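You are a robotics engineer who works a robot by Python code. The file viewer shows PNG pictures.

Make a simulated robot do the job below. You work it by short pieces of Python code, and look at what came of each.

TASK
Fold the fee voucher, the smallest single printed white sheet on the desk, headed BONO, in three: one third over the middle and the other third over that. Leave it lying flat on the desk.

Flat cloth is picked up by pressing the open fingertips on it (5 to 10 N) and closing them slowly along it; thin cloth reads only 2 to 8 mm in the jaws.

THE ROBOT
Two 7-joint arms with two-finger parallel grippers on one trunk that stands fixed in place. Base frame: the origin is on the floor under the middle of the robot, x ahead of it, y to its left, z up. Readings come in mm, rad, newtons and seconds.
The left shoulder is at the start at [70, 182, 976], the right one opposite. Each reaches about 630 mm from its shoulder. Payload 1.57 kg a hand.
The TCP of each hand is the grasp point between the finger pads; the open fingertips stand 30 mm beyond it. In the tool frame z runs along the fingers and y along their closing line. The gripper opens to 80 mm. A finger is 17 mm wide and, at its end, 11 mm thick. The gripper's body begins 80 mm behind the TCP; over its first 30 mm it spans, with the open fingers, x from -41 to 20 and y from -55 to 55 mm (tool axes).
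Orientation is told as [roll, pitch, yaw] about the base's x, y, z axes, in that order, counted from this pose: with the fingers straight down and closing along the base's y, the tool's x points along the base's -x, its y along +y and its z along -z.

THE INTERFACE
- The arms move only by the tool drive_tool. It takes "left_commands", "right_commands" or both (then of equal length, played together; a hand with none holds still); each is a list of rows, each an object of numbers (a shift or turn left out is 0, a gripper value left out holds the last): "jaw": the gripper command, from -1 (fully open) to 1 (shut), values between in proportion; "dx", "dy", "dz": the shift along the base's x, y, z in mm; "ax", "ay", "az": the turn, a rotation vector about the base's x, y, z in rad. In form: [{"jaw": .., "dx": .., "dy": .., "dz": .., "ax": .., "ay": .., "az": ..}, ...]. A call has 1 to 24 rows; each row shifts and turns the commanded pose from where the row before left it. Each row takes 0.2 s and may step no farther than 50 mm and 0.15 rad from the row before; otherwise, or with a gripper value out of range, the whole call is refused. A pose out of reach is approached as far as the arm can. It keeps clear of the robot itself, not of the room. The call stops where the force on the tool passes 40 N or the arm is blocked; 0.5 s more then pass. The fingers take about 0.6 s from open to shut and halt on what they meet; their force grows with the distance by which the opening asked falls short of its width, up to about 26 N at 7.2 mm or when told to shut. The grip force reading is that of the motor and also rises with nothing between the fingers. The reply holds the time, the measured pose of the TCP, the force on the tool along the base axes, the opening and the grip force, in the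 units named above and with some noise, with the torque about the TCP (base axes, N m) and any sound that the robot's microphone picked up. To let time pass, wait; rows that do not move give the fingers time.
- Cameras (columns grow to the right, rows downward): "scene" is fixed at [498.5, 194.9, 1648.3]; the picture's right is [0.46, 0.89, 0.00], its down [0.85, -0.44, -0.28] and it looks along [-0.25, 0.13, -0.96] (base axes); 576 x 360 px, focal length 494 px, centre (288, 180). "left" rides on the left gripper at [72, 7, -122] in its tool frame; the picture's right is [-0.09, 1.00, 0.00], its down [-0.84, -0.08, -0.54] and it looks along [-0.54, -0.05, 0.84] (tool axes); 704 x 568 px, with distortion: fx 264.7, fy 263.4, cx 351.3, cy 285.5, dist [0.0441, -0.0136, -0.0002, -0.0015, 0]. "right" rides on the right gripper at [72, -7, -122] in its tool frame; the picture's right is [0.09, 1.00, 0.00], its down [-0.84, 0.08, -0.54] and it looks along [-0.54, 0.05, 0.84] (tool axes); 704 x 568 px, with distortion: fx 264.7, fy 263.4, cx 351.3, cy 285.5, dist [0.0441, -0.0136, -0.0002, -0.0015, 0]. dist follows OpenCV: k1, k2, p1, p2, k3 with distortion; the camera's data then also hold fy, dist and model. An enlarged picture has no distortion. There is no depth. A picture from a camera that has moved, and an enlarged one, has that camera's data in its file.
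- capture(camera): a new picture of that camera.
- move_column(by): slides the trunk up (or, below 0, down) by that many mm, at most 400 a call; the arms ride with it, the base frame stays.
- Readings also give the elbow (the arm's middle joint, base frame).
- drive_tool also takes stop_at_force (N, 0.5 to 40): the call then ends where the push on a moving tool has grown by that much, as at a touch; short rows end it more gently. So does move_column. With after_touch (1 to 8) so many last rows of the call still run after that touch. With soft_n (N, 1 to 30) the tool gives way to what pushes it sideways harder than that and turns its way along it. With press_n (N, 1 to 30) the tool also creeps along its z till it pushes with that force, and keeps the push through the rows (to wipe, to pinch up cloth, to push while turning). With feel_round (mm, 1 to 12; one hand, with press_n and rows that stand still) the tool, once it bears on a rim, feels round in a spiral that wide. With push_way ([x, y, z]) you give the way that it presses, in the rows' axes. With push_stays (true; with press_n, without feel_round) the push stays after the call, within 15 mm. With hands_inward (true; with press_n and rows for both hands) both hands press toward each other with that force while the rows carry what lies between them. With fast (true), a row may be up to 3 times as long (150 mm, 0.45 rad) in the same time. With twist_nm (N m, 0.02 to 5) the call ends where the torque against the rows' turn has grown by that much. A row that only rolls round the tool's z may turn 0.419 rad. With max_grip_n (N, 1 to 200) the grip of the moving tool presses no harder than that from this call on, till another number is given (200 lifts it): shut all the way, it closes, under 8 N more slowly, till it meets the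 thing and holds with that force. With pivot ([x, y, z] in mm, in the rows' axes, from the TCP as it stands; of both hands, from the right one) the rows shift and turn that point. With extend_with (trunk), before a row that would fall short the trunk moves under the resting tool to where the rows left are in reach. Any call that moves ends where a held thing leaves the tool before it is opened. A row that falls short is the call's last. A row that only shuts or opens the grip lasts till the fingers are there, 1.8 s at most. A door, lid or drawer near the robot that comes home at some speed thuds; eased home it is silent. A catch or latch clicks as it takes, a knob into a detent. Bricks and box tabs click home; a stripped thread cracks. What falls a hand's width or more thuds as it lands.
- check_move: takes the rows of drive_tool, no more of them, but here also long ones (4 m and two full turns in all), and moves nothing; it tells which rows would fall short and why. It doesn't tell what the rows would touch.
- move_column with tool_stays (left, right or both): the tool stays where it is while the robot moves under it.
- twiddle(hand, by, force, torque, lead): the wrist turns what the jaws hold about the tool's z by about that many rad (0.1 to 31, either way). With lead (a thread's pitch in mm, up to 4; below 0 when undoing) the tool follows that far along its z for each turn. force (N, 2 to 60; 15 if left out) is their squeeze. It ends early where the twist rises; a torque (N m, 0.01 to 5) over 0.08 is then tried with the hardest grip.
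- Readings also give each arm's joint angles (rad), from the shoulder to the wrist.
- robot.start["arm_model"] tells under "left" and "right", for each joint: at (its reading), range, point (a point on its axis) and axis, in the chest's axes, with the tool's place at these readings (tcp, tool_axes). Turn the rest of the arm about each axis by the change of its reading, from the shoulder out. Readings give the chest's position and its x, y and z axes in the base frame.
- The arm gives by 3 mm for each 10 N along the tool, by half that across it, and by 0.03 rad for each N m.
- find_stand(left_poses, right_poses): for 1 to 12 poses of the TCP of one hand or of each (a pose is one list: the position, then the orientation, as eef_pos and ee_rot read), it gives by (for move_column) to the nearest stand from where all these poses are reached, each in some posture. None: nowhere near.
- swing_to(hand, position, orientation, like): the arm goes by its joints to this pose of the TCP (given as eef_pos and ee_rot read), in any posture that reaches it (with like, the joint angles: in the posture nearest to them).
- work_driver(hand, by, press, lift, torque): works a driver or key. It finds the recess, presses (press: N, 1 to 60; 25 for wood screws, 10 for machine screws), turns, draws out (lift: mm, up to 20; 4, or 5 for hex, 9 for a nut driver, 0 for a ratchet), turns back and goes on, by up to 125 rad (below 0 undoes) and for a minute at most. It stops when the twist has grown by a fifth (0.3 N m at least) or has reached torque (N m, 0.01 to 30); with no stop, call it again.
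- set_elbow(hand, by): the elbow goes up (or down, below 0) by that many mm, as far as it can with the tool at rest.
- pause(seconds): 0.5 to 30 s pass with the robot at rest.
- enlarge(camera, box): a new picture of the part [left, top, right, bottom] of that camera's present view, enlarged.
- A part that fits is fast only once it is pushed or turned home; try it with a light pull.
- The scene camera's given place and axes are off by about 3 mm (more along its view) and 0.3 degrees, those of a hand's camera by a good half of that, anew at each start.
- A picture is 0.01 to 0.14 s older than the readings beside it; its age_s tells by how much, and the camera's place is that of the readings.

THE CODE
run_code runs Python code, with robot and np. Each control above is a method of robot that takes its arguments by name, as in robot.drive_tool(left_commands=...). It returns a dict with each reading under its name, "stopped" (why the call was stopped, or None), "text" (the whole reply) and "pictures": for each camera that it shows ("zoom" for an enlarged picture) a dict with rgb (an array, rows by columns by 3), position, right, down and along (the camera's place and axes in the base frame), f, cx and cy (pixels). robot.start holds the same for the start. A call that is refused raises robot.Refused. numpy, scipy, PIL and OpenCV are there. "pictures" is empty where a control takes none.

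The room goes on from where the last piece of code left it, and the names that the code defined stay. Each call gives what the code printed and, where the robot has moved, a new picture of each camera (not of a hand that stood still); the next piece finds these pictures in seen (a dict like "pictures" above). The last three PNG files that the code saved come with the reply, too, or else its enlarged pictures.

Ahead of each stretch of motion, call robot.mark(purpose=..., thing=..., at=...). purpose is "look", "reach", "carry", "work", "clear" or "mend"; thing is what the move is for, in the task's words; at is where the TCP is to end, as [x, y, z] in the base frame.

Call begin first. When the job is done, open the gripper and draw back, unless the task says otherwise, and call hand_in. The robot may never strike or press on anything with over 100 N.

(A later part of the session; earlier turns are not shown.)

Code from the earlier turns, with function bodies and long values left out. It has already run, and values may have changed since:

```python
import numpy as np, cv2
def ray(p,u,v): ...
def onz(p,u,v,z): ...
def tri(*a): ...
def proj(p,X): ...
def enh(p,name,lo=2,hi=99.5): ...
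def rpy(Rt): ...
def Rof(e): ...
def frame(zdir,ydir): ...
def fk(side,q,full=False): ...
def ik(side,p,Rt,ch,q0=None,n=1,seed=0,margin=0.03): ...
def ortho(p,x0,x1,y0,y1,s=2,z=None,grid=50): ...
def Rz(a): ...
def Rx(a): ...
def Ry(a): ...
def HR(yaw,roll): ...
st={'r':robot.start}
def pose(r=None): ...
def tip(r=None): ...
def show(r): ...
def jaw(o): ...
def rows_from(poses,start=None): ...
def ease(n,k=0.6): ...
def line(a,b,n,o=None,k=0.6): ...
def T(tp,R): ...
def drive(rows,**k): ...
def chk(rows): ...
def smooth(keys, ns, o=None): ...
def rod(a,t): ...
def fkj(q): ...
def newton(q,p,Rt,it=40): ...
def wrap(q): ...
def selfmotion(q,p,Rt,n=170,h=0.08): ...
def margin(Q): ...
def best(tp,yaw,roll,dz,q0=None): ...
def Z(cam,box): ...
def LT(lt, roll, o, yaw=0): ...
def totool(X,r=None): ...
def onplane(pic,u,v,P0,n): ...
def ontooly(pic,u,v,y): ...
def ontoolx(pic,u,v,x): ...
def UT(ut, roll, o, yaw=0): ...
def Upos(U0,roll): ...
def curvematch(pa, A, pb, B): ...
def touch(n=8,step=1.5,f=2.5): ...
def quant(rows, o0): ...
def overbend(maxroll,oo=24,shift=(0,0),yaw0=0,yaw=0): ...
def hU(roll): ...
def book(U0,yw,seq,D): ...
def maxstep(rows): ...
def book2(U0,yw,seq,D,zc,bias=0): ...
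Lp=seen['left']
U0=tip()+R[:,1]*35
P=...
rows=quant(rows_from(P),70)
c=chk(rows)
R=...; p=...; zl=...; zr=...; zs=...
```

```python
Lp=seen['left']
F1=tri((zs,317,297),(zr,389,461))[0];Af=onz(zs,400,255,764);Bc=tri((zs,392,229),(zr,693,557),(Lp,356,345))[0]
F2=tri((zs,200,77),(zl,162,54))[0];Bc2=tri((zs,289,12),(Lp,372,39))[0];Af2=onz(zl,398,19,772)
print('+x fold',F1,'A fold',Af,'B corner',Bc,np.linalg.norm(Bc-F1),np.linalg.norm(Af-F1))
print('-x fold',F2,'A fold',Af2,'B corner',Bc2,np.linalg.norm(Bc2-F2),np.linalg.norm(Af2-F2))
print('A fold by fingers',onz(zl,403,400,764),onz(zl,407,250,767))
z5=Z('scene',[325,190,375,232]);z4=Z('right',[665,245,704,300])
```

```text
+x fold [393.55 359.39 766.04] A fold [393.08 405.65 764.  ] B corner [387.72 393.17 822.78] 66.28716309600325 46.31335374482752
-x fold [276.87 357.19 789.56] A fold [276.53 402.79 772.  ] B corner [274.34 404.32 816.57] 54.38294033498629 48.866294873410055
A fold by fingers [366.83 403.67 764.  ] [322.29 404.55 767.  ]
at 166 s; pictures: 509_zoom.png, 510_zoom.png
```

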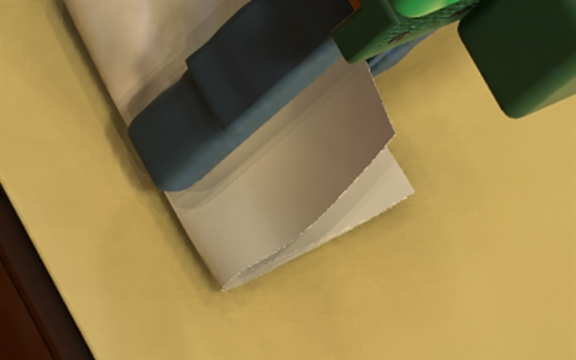

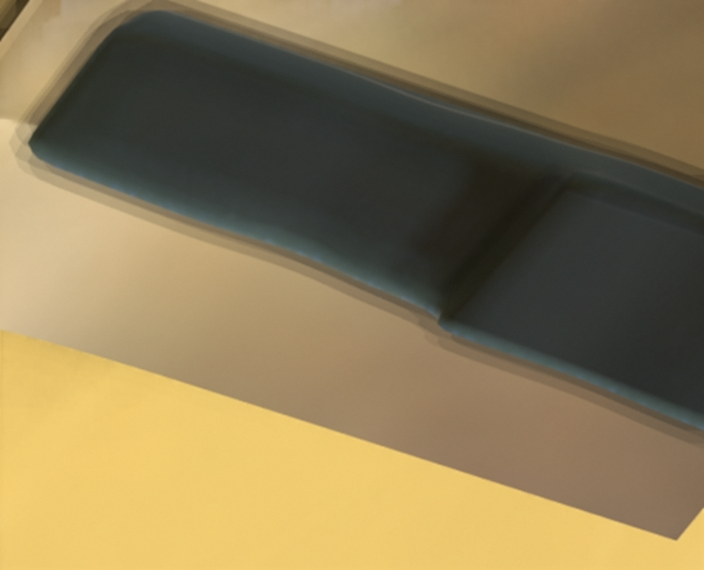

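```python
P=[T(UT((363,y,z),rr,oo),HR(0,rr))+(oo,) for y,z,rr,oo in [(378,764.6,-20,24),(378,764.2,-15,36),(378,763.5,-9,48),(379,765,-4,58),(383,777,-2,62),(389,797,0,62),(392,820,0,62)]]
keys=[(P[-1][0]+30*P[-1][1][:,2],0,0,62),((365,368,838),0,0,45),((367,379,838),0,-2,3)]
P+=smooth(keys,[2,3]);rows=quant(rows_from(P),16.5);print(maxstep(rows));c=chk(rows)
if 'every row' in c['text']:
    robot.mark(purpose='mend',thing="fee voucher's second fold",at=list(P[-1][0]))
    drive(rows)
    zl=Z('left',[270,95,450,295]); zs=Z('scene',[275,145,395,240]); zr=Z('right',[580,150,704,300])
```

```text
(np.float64(0.10471975511965981), np.float64(23.194827009486403))
every row is in reach
t 169.8 stop None tcp [366.5, 382.9, 864.7] tip [366.51 381.88 834.72] rot [-1.95  0.    0.29] F [0.0, -0.3, 0.4] M [0.01, -0.02, 0.0] open 2.7 gf 0.1 
  q [-0.665, 2.244, 0.717, 0.953, 2.066, -1.808, -0.11] elb [172.9, 344.6, 1020.6] chest [2.2, 2.1, 913.0]
   ["left joints allow a turn about the tool's z of: [2.967, -3.316]"]
at 170 s; pictures: scene, left, 513_zoom.png, 514_zoom.png, 515_zoom.png
```

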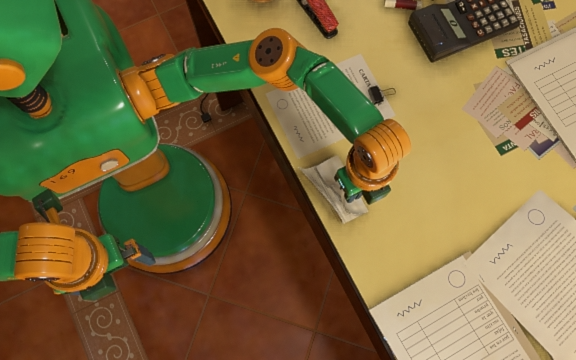

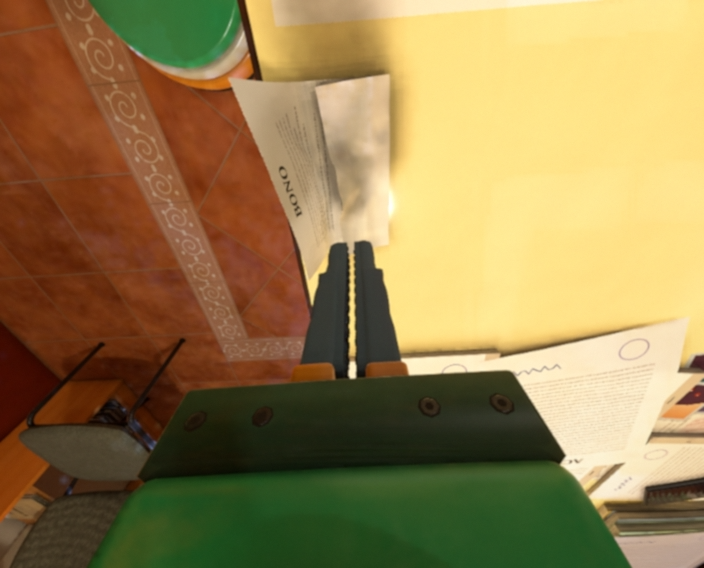

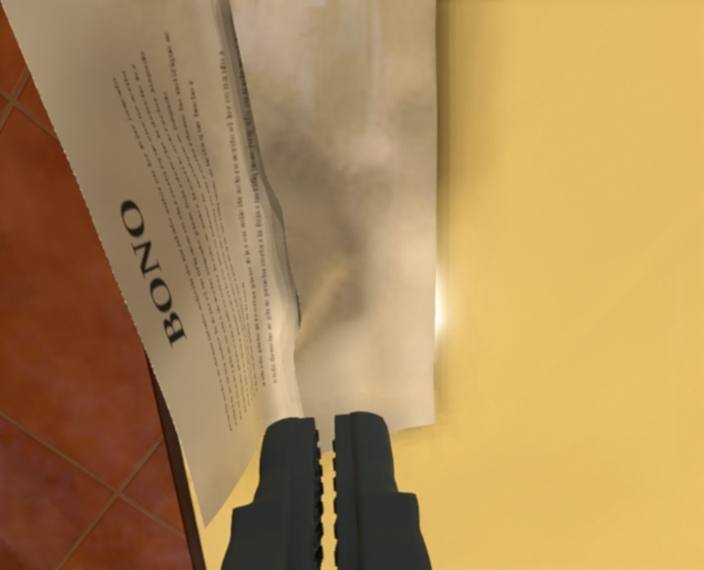

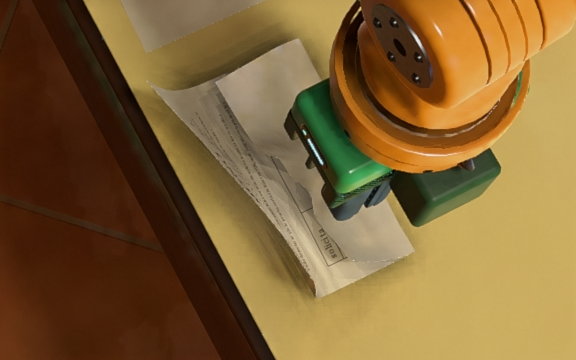

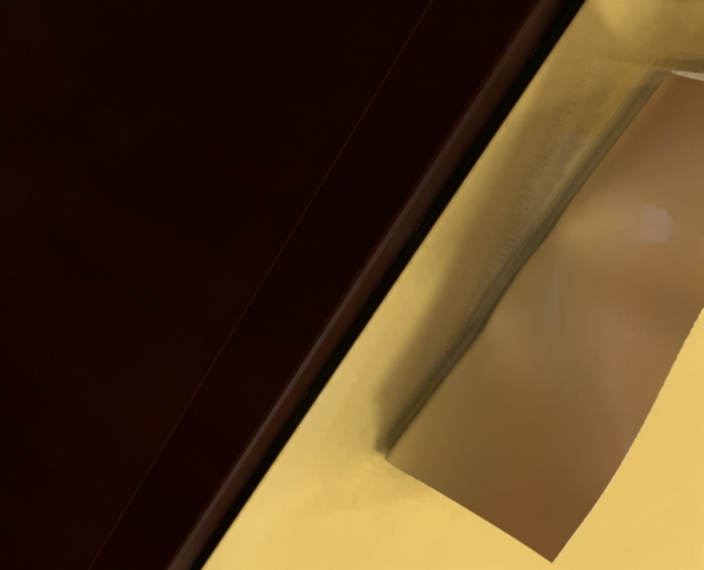

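```python
Lp=seen['left']
F1=tri((zs,316,297),(zr,385,458))[0];Af=tri((zs,414,251),(zl,433,423))[0];Bc=tri((zs,314,282),(zr,553,562),(zl,206,528))[0]
print('+x fold',F1,'A fold',Af,'B corner',Bc,np.linalg.norm(Bc-F1),np.linalg.norm(Af-F1))
print('A fold -x',tri((zs,299,38),(Lp,389,73)),'B -x',tri((zs,148,81),(Lp,229,79)),'A corner -x',tri((zs,215,82),(Lp,315,86)))
print('A corner +x',onz(zs,341,258,797))
curvematch(zl,[(262,170),(283,220),(297,290),(296,360)],zs,[(215,82),(240,125),(272,160),(297,185),(312,208),(325,235),(341,258)])
z2=Z('left',[300,185,380,255]);z5=Z('scene',[320,185,375,228])
```

```text
+x fold [391.87 359.85 765.82] A fold [394.39 410.07 767.16] B corner [391.08 349.54 828.63] 63.64793490036155 50.299849028683326
A fold -x (array([277.98, 409.46, 784.08]), [np.float64(1.4173530921758823), np.float64(1.4173530921759536)]) B -x (array([276.  , 328.24, 823.35]), [np.float64(0.13189505870545462), np.float64(0.1318950587055635)]) A corner -x (array([279.19, 363.82, 781.37]), [np.float64(0.30594775294953896), np.float64(0.30594775294950777)])
A corner +x [386.03 372.54 797.  ]
(262, 170) [317.15 366.93 783.71] 0.01
(283, 220) [329.06 370.42 781.77] 0.04
(297, 290) [344.55 372.81 789.43] 0.01
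(296, 360) [359.31 371.61 799.25] 0.02
at 170 s; pictures: 517_zoom.png, 518_zoom.png
```

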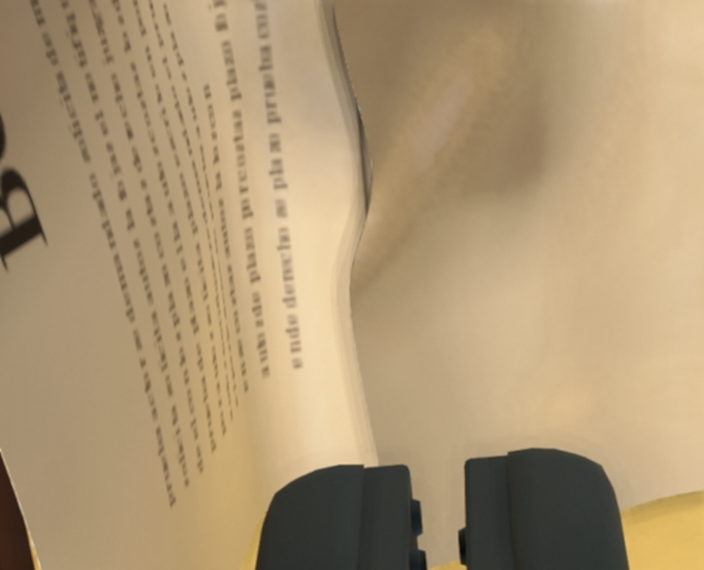

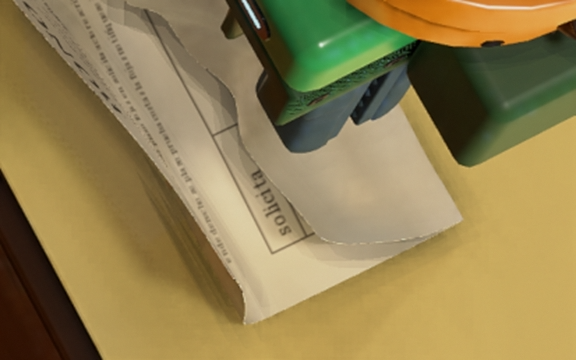

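```python
keys=[(tip(),0.3,-2,2.7),((369,385,803),0.5,-3,2.7),((370,379,785),0.5,-3,2.7),((370,375,768),0.5,-3,2.7)]
P=[x[:2] for x in smooth(keys,[2,2,2])]
robot.mark(purpose='mend',thing="fee voucher's second fold",at=[370,376,792])
drive(rows_from(P));touch(7,f=3)
zl=Z('left',[270,135,450,335]); zs=Z('scene',[275,145,395,240])
print('A fold',onz(zl,*[0,0],762) if 0 else '')
```

```text
t 171.4 stop None tcp [370.1, 375.1, 797.4] tip [370.05 373.6  767.44] rot [-2.86  0.11  0.23] F [-0.7, 0.0, 0.4] M [-0.01, -0.06, -0.02] open 2.7 gf 0.1 
  q [-0.733, 2.114, 0.681, 1.197, 2.032, -1.597, -0.003] elb [167.7, 364.6, 993.3] chest [2.3, 2.1, 913.0]
   ["left joints allow a turn about the tool's z of: [2.967, -3.316]"]
t 173.2 stop stopped in row 6 (left hand): the force on the tool changed by as much as was asked; the commanded pose now lies on the row's line, as far along as the tool got tcp [371.2, 376.2, 792.0] tip [371.2  374.7  762.04] rot [-2.86  0.    0.17] F [0.4, -0.4, 2.3] M [0.04, 0.01, 0.01] open 2.6 gf 0.0 
  q [-0.742, 2.103, 0.675, 1.21, 2.026, -1.58, -0.002] elb [163.4, 365.7, 989.9] chest [2.0, 1.8, 913.0]
   ["left joints allow a turn about the tool's z of: [2.967, -3.316]", "stopped in row 6 (left hand): the force on the tool changed by as much as was asked; the commanded pose now lies on the row's line, as far along as the tool got"]
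A fold
at 173 s; pictures: scene, left, 521_zoom.png, 522_zoom.png
```

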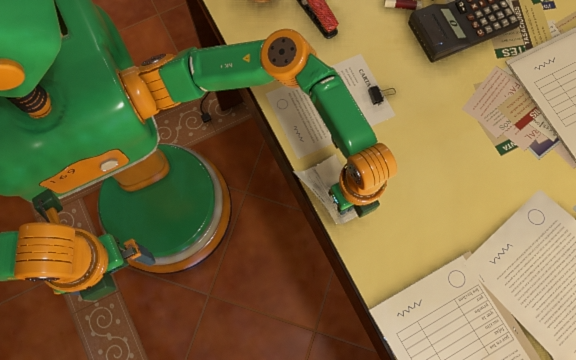

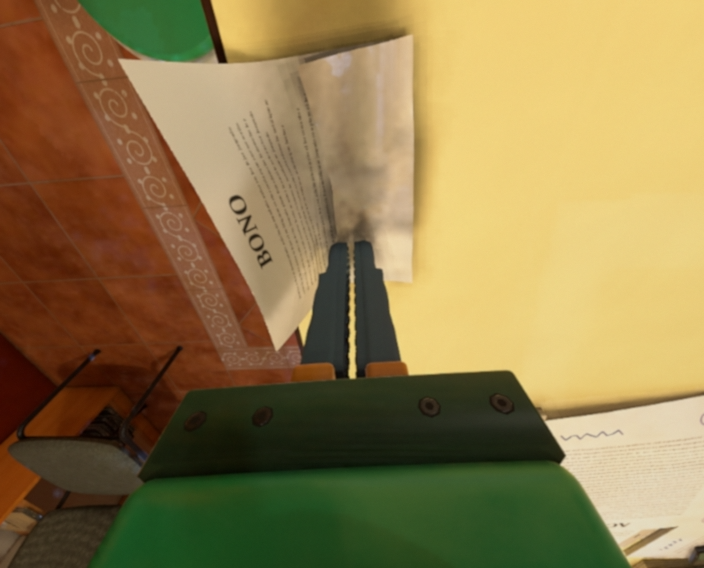

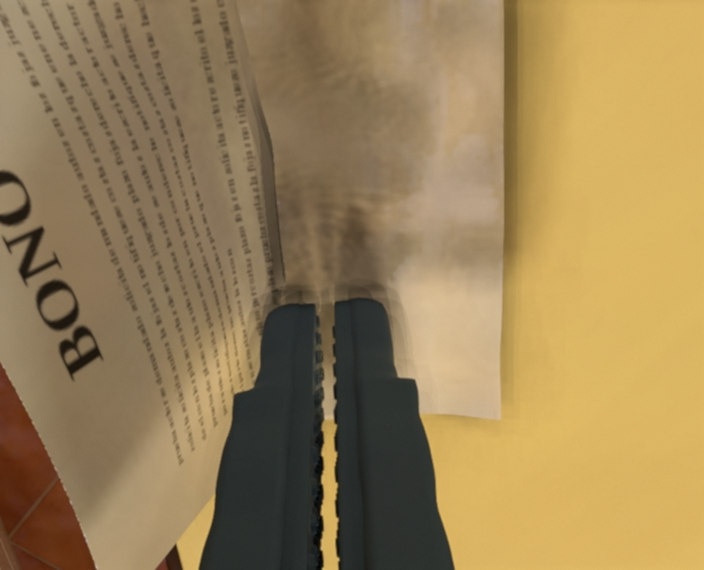

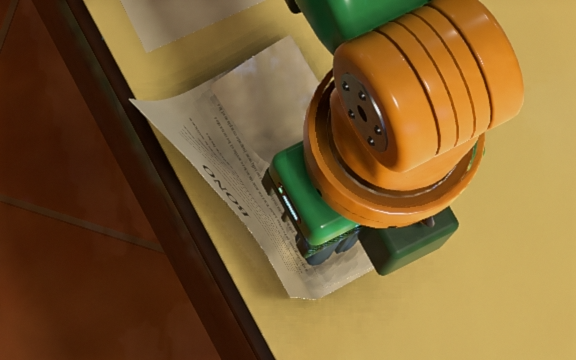

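```python
print('A fold',onz(zl,501,330,763),onz(zl,504,50,766),'A edge',onz(zl,284,275,763))
p,R=pose();o=2.6;U0=tip()+R[:,1]*o/2
P=[(p,R,None)]*2+[T(UT(U0+[0,0,dz],rr,oo or 12.5,0.2),HR(0.2,rr))+(oo,) for rr,oo,dz in [(-3,7.5,0),(-3,12.5,0),(-1,None,-0.3),(1,None,-0.3),(1,None,-0.3)]]
robot.mark(purpose='mend',thing="fee voucher's second fold",at=list(P[-1][0]))
drive(rows_from(P),press_n=8)
zl=Z('left',[270,135,450,335]); zs=Z('scene',[275,145,395,240])
```

```text
A fold [371.44 413.43 763.  ] [315.89 411.5  766.  ] A edge [355.68 367.65 763.  ]
t 174.8 stop None tcp [370.0, 368.6, 791.0] tip [370.06 369.14 761.  ] rot [ 1.03 -0.11  0.23] F [-0.6, 1.5, 7.1] M [-0.05, -0.06, -0.01] open 11.7 gf 0.1 
  q [-0.712, 2.119, 0.658, 1.314, 1.976, -1.552, 0.096] elb [166.1, 359.9, 993.8] chest [1.4, 0.6, 911.3]
   ["left joints allow a turn about the tool's z of: [3.142, -3.142]"]
at 175 s; pictures: scene, left, 525_zoom.png, 526_zoom.png
```

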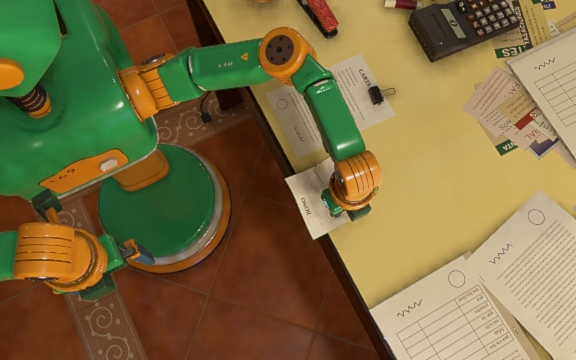

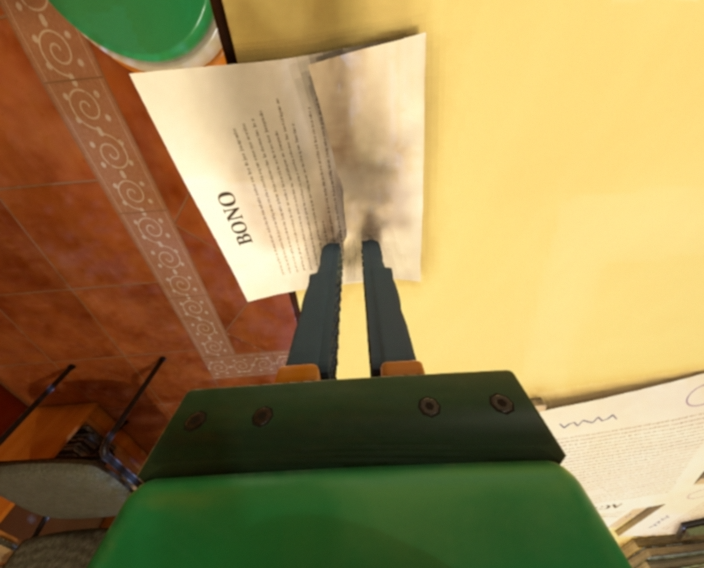

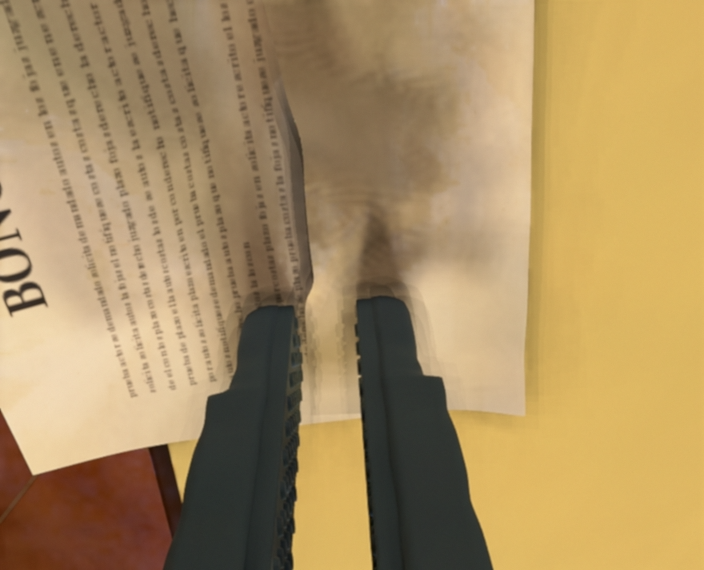

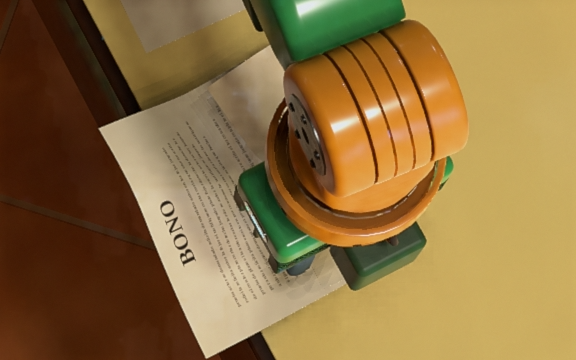

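```python
print('A fold',onz(zl,528,300,763),onz(zl,534,20,766))
keys=[(tip(),0.2,1,11.7),((370,372,782),0.2,1,11.7),((370,372,808),0.5,2,11.7),(UT((370,360,826),8,66,1),1,8,66),(UT((370,345,812),22,78,1),1,22,78),(UT((370,348,785),28,78,1),1,28,78)]
P=smooth(keys,[2,2,3,3,3]);rows=quant(rows_from(P),11.7);print(maxstep(rows));c=chk(rows)
if 'every row' in c['text']:
    robot.mark(purpose='mend',thing="fee voucher's second fold",at=list(P[-1][0]+[0,8,-23]))
    drive(rows)
    p,R=pose();print('U',tip()+R[:,1]*st['r']['left_opening']/2)
    zl=Z('left',[290,75,520,345]); zs=Z('scene',[275,145,395,240])
```

```text
A fold [364.76 412.38 763.  ] [311.12 409.61 766.  ]
(np.float64(0.09592846703554019), np.float64(21.22909317926139))
every row is in reach
t 178.2 stop None tcp [371.5, 298.3, 791.1] tip [371.08 312.31 764.57] rot [27.85  0.11  1.49] F [0.0, -0.7, -0.3] M [0.02, -0.03, -0.02] open 76.1 gf 0.1 
  q [-0.798, 2.44, 0.75, 1.723, 1.754, -1.606, 0.77] elb [209.4, 308.8, 1024.8] chest [2.4, 1.0, 913.8]
   ["left joints allow a turn about the tool's z of: [3.665, -2.269]"]
U [370.24 345.94 782.35]
at 178 s; pictures: scene, left, 530_zoom.png, 531_zoom.png
```

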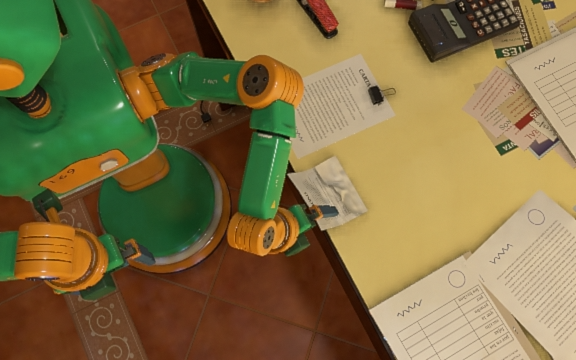

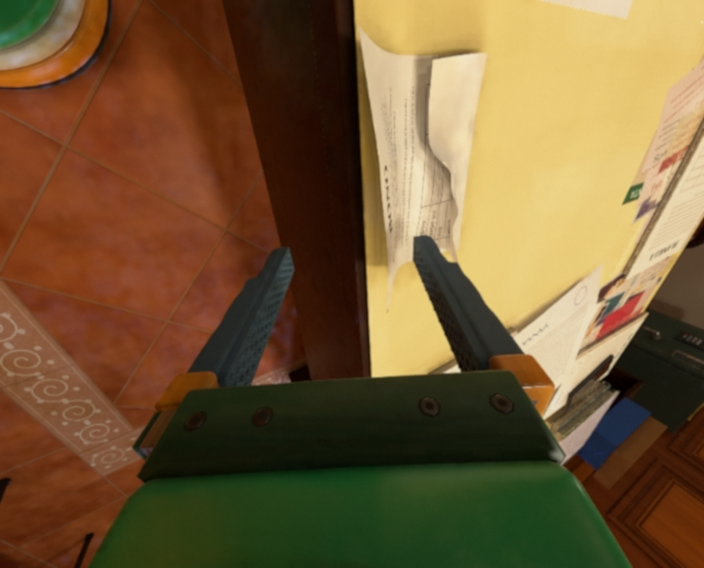

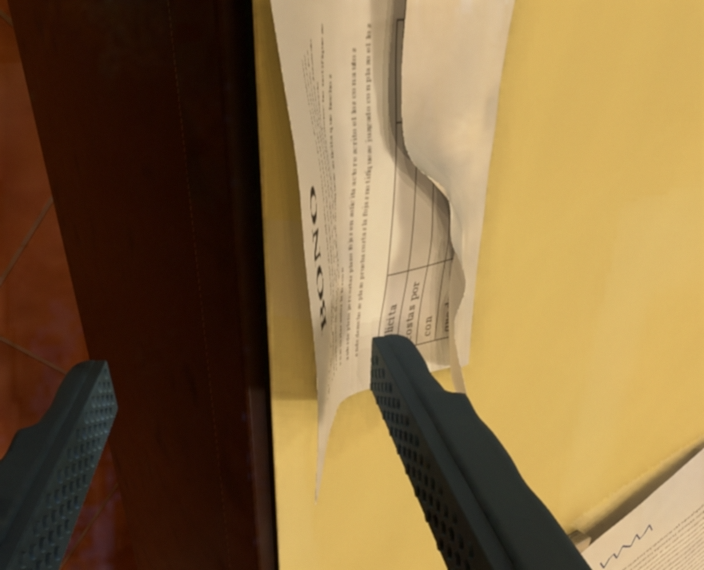

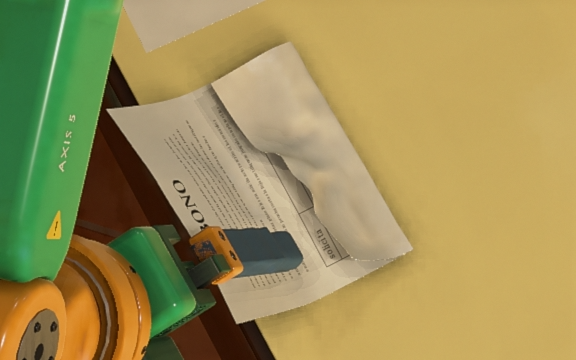

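```python
Af=tri((zs,413,249),(zl,469,363));print('A fold +x',Af,onz(zs,413,249,763),'A fold -x',onz(zs,290,41,772))
print('t4',onz(zs,329,267,762),'c1',tri((zl,388,274),(zs,301,213)))
print('line10 end',tri((zl,357,355),(zs,299,280)),'B corner',tri((zl,316,504),(zs,237,324)))
print('line10 left-cam',onz(zl,360,300,764),onz(zl,356,355,764),'line9',onz(zl,349,300,765))
```

```text
A fold +x (array([394.45, 411.8 , 763.36]), [np.float64(1.530520844918034), np.float64(1.5305208449179795)]) [393.23 412.96 763.  ] A fold -x [275.13 408.85 772.  ]
t4 [382.35 372.7  762.  ] c1 (array([353.55, 373.04, 758.64]), [np.float64(1.8686877702518145), np.float64(1.8686877702518476)])
line10 end (array([380.25, 358.05, 759.89]), [np.float64(1.188129163001125), np.float64(1.1881291630010178)]) B corner (array([392.98, 312.63, 805.24]), [np.float64(1.1580941943398426), np.float64(1.1580941943399226)])
line10 left-cam [358.79 356.13 764.  ] [377.23 355.43 764.  ] line9 [357.45 351.08 765.  ]
at 178 s; pictures: none, as the robot has not moved
```

```python
p,R=pose();U=tip()+R[:,1]*76.1/2
robot.mark(purpose='mend',thing="fee voucher's second fold",at=list(p+[0,10,-21]))
r=drive([dict(dy=float(355-U[1])*0.6,dz=-8),dict(dy=float(355-U[1])*0.4,dz=-6.5)]+[dict(dz=-1.5,dy=0.2)]*7,stop_at_force=3)
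p,R=pose();print('U',tip()+R[:,1]*st['r']['left_opening']/2)
zl=Z('left',[350,160,480,300]); zs=Z('scene',[275,145,395,240])
```

```text
t 180.7 stop stopped in row 9 (left hand): the force on the tool changed by as much as was asked; the commanded pose now lies on the row's line, as far along as the tool got tcp [369.7, 309.7, 770.0] tip [369.34 323.71 743.47] rot [27.85  0.    1.49] F [-0.4, 0.6, 1.5] M [0.06, -0.01, 0.05] open 76.5 gf 0.2 
  q [-0.838, 2.412, 0.714, 1.742, 1.703, -1.546, 0.782] elb [209.7, 317.9, 1017.4] chest [2.1, 0.9, 913.7]
   ["left joints allow a turn about the tool's z of: [3.665, -2.269]", "stopped in row 9 (left hand): the force on the tool changed by as much as was asked; the commanded pose now lies on the row's line, as far along as the tool got"]
U [368.46 357.52 761.34]
at 181 s; pictures: scene, left, 534_zoom.png, 535_zoom.png
```

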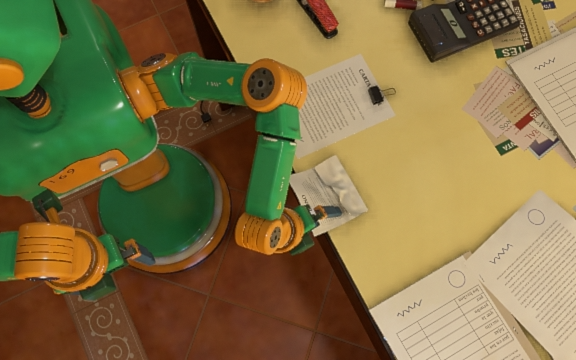

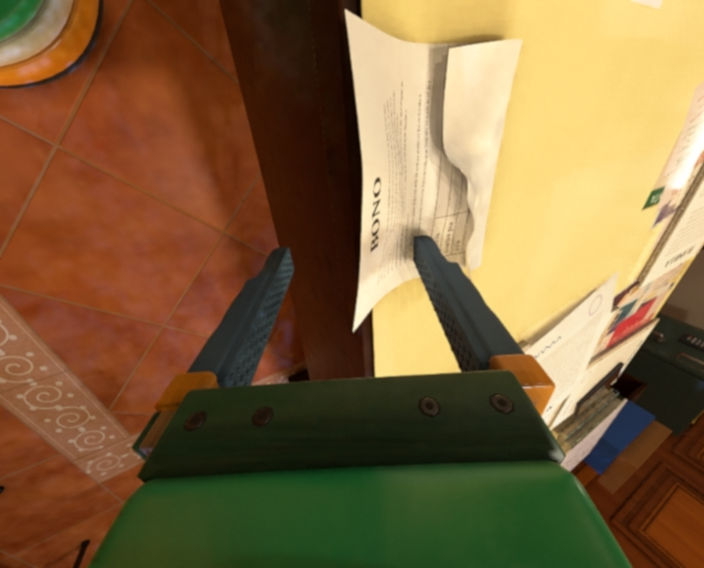

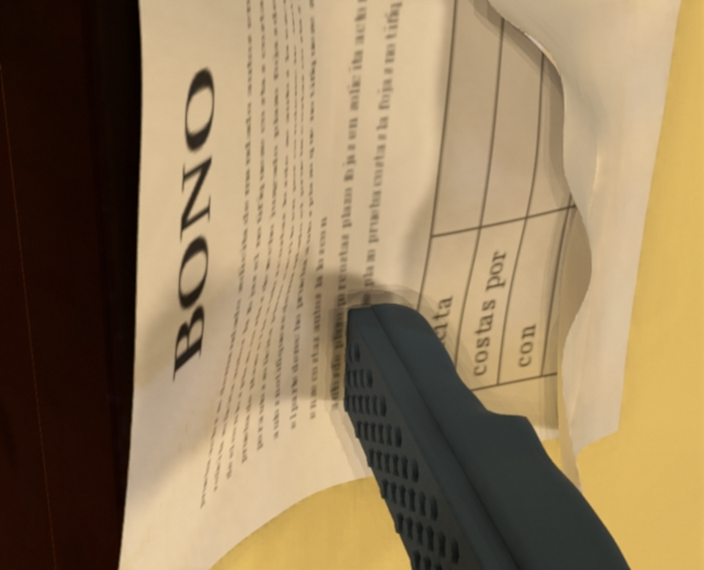

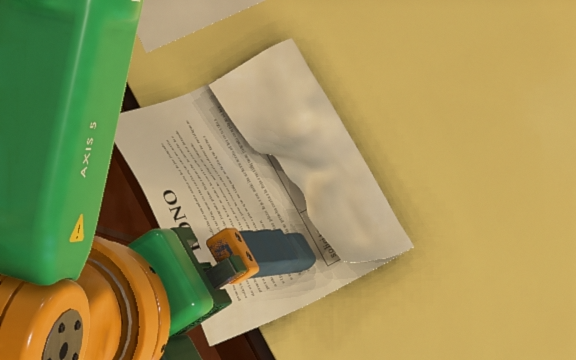

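```python
drive([dict(dz=6,dy=-2),dict(dy=-4.0,dz=-1.5)]); touch(6,f=3)
p,R=pose();print('U',tip()+R[:,1]*st['r']['left_opening']/2)
zl=Z('left',[350,160,480,300])
```

```text
t 181.5 stop None tcp [370.7, 303.3, 774.2] tip [370.34 317.28 747.66] rot [27.79  0.    1.49] F [0.8, -0.2, -0.2] M [-0.02, 0.02, -0.03] open 76.4 gf 0.0 
  q [-0.829, 2.429, 0.726, 1.738, 1.723, -1.559, 0.789] elb [213.3, 312.9, 1020.0] chest [2.4, 1.0, 913.7]
   ["left joints allow a turn about the tool's z of: [3.665, -2.269]"]
t 183.1 stop stopped in row 5 (left hand): the force on the tool changed by as much as was asked; the commanded pose now lies on the row's line, as far along as the tool got tcp [371.3, 304.3, 770.1] tip [370.88 318.31 743.57] rot [27.85  0.11  1.49] F [-0.4, 0.6, 1.2] M [0.1, -0.01, 0.03] open 76.4 gf 0.6 
  q [-0.843, 2.431, 0.721, 1.74, 1.716, -1.546, 0.798] elb [211.5, 314.2, 1019.1] chest [2.1, 0.9, 913.7]
   ["left joints allow a turn about the tool's z of: [3.665, -2.094]", "stopped in row 5 (left hand): the force on the tool changed by as much as was asked; the commanded pose now lies on the row's line, as far along as the tool got"]
U [370.04 352.07 761.42]
at 183 s; pictures: scene, left, 539_zoom.png
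```

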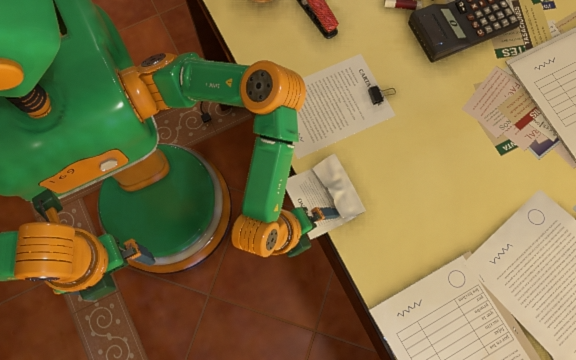

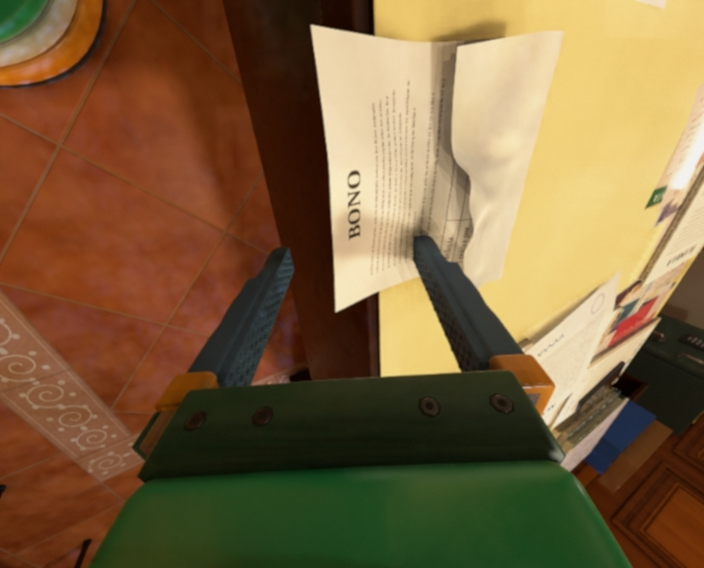

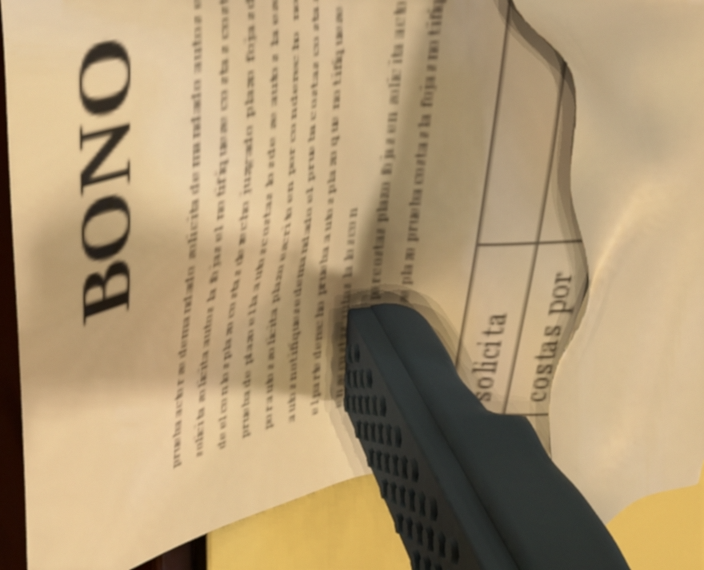

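```python
p,R=pose();o=76.4;U0=tip()+R[:,1]*o/2;yw=1.5
P=[(p,R,None)]*2
for y,rr,oo in [(350,29,70),(346,32,62),(341,35,54),(336,37,46),(332,38,39),(329.5,38,33),(328.7,38,27),(328.7,37.5,22),(328.7,37,17),(328.7,36,12.5),(328.7,35,8),(328.7,33,4.3),(328.7,32,0),(328.7,32,0)]:
    P.append(T(UT((U0[0]-2,y,U0[2]),rr,max(oo-1,1.4),yw),HR(yw,rr))+(oo,))
rows=rows_from(P);c=chk(rows)
if 'every row' in c['text']:
    robot.mark(purpose='work',thing="fee voucher's second fold",at=list(P[-1][0]))
    drive(rows,press_n=5)
    p,R=pose();print('U',tip()+R[:,1]*st['r']['left_opening']/2)
    zl=Z('left',[280,135,440,315]); zs=Z('scene',[275,145,395,240])
```

```text
every row is in reach
t 186.6 stop None tcp [368.1, 310.8, 785.6] tip [367.79 326.71 760.17] rot [32.03 -0.06  1.2 ] F [0.6, -2.8, 4.7] M [-0.05, 0.02, 0.0] open 1.6 gf 26.0 
  q [-0.798, 2.457, 0.696, 1.756, 1.707, -1.595, 0.803] elb [208.9, 307.3, 1026.7] chest [2.3, 0.9, 913.9]
   ["left joints allow a turn about the tool's z of: [3.665, -2.094]"]
U [367.78 327.39 760.59]
at 187 s; pictures: scene, left, 543_zoom.png, 544_zoom.png
```

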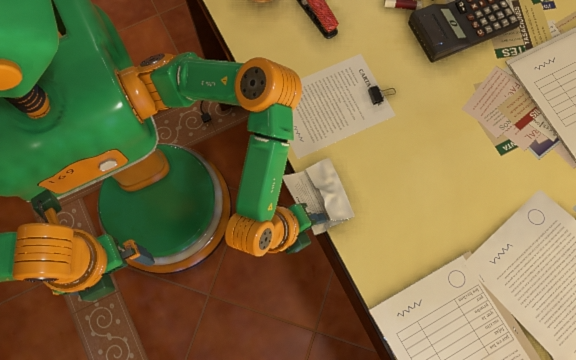

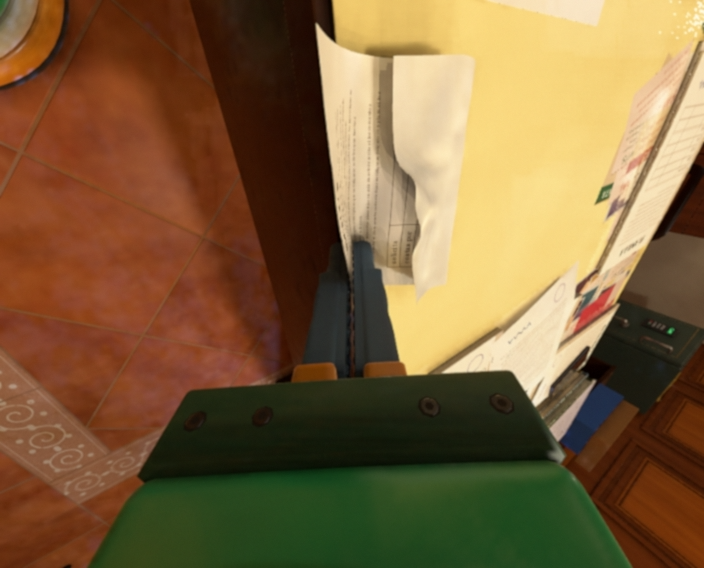

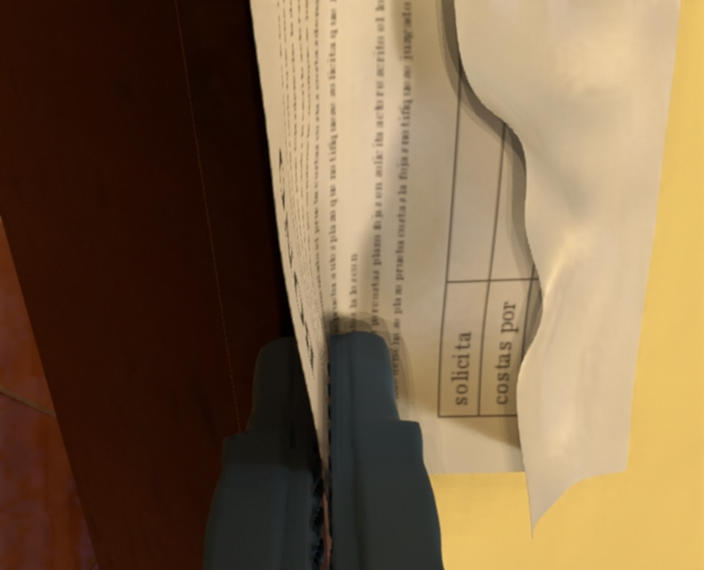

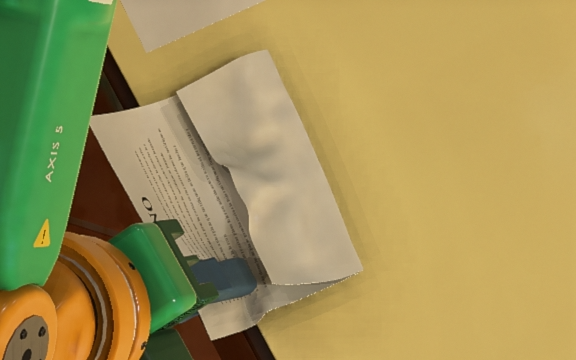

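```python
keys=[(tip(),1.2,32,0),((367.5,328,763.2),1.2,23,0),((365,332,762.5),1.2,3,0),((360,334,764.6),1.2,-24,0)]
P=[x[:2] for x in smooth(keys,[2,3,5])]
robot.mark(purpose='work',thing="fee voucher's second fold",at=list(P[-1][0]))
drive(rows_from(P))
zl=Z('left',[260,55,500,335]); zs=Z('scene',[275,145,395,240]); zr=Z('right',[580,150,704,300])
```

```text
t 188.9 stop None tcp [359.1, 348.2, 792.9] tip [359.48 336.03 765.48] rot [-23.95  -0.29   1.15] F [0.0, 0.8, 8.9] M [0.03, 0.04, 0.01] open 1.6 gf 26.1 
  q [-0.881, 2.004, 0.824, 1.045, 2.272, -1.676, -0.138] elb [165.2, 371.7, 970.5] chest [1.4, 0.9, 915.1]
   ["left joints allow a turn about the tool's z of: [2.793, -3.316]"]
at 189 s; pictures: scene, left, 547_zoom.png, 548_zoom.png, 549_zoom.png
```

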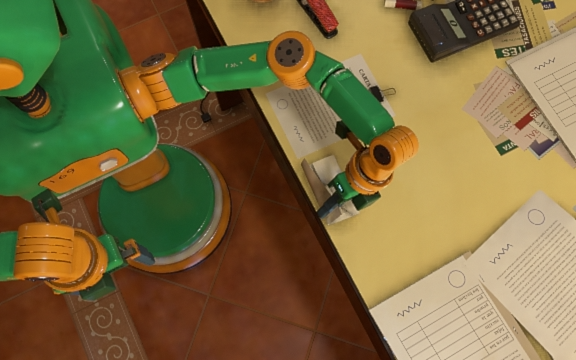

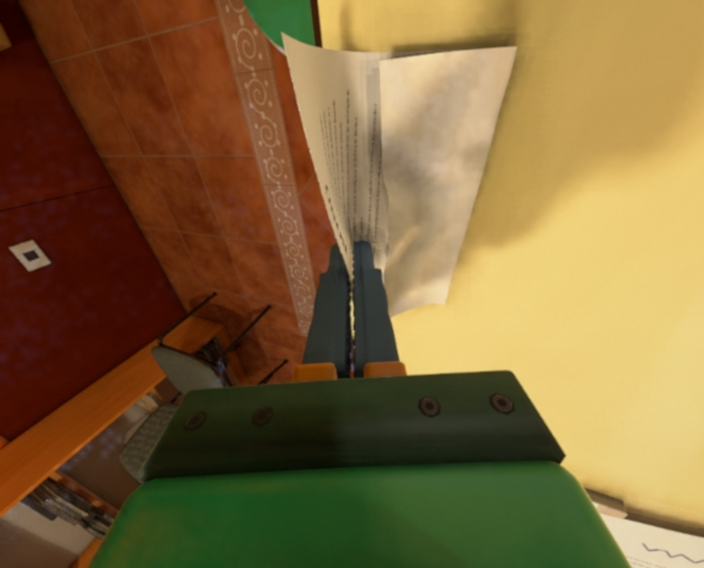

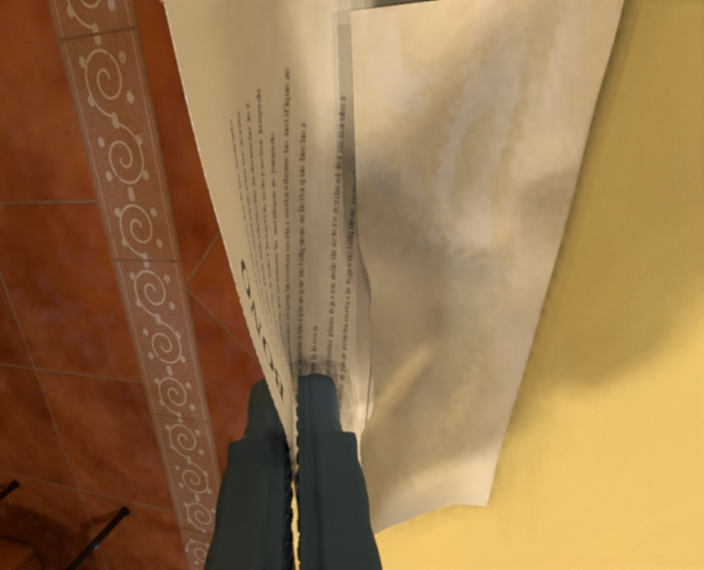

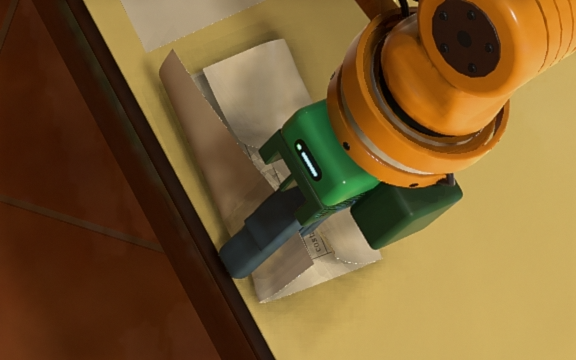

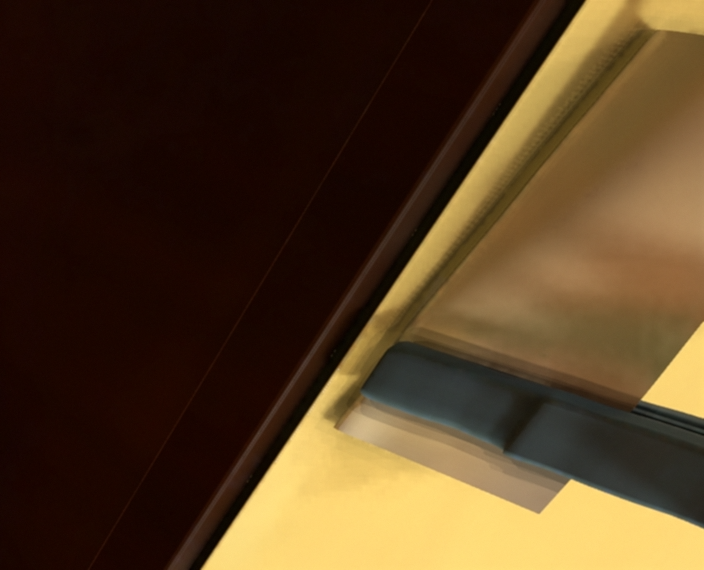

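```python
print(pose(), tip())
a=Z('scene',[275,145,395,240]); b=Z('right',[580,150,704,300]); c=Z('left',[250,55,510,345])
```

```text
(array([359.1, 348.2, 792.9]), array([[-1.  , -0.02,  0.01],
       [-0.02,  0.91, -0.41],
       [-0.  , -0.41, -0.91]])) [359.48 336.03 765.48]
at 189 s; pictures: 551_zoom.png, 552_zoom.png, 553_zoom.png
```

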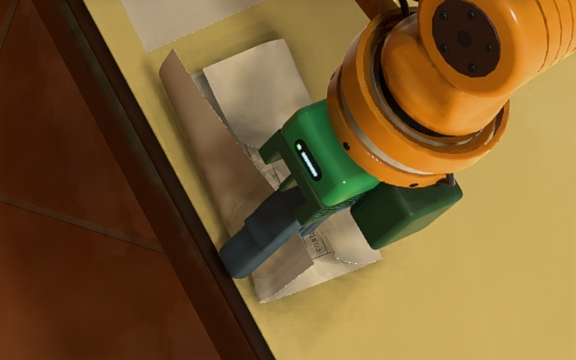

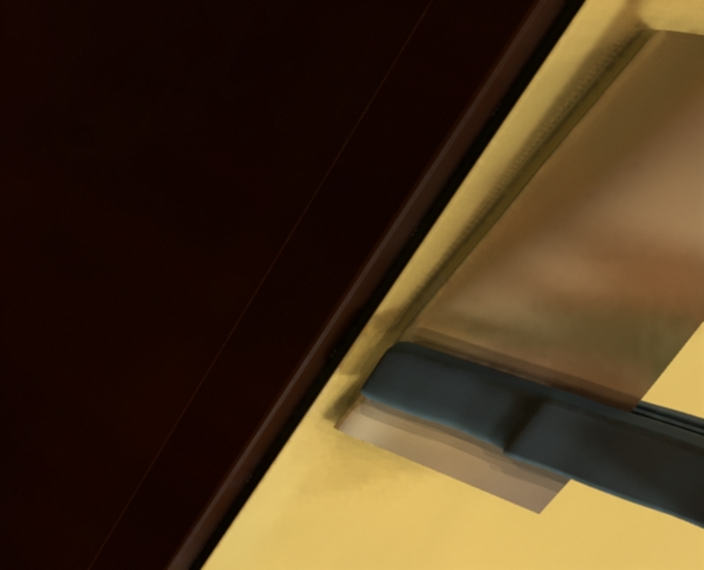

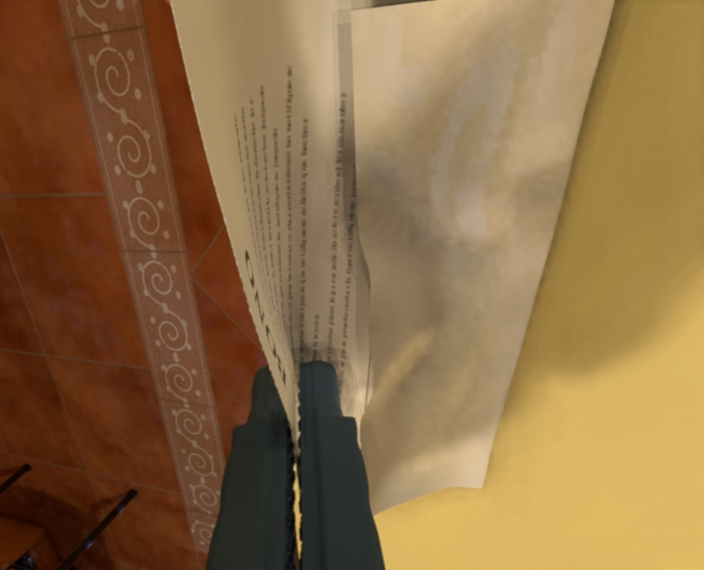

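```python
yw=1.2
t0=tip()
keys=[(t0,yw,-24,1.6),
      (UT((359.5,337.3,768),-17,14,yw),yw,-17,14),
      (UT((359.5,339.0,781),-4,28,yw),yw,-4,28),
      (UT((359.5,343,811),0,44,yw),yw,0,44),
      (UT((359.5,368,815),-4,66,yw),yw,-4,66),
      (UT((360,382,806),-8,74,yw),yw,-8,74)]
P=smooth(keys,[3,3,4,3,3])
rows=quant(rows_from(P),1.6)
print(maxstep(rows)); c=chk(rows)
```

```text
(np.float64(0.09098396235163529), np.float64(8.909071942579569))
every row is in reach
at 189 s; pictures: scene
```

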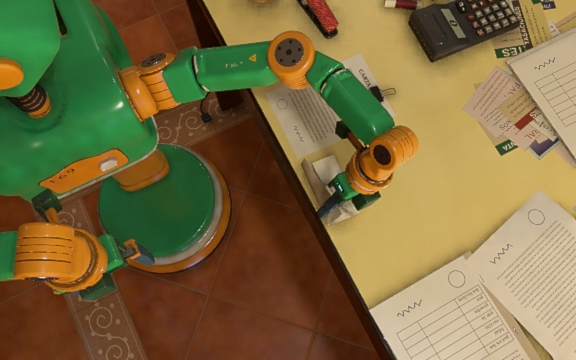

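```python
robot.mark(purpose="reach",thing="first folded third of the fee voucher, to pin it",at=[float(v) for v in P[-1][0]])
r=drive(rows)
a=Z('scene',[275,145,395,240]); b=Z('right',[580,150,704,300]); c=Z('left',[200,55,560,420])
```

```text
t 192.4 stop None tcp [361.3, 349.4, 838.8] tip [361.24 345.15 809.1 ] rot [-8.14  0.34  1.55] F [0.4, 0.2, 0.5] M [0.02, 0.03, -0.01] open 73.8 gf 0.0 
  q [-0.674, 2.117, 0.784, 1.19, 2.094, -1.744, 0.077] elb [161.6, 357.9, 1002.4] chest [3.0, 0.7, 913.3]
   ["left joints allow a turn about the tool's z of: [3.142, -3.316]"]
at 192 s; pictures: scene, left, 557_zoom.png, 558_zoom.png, 559_zoom.png
```

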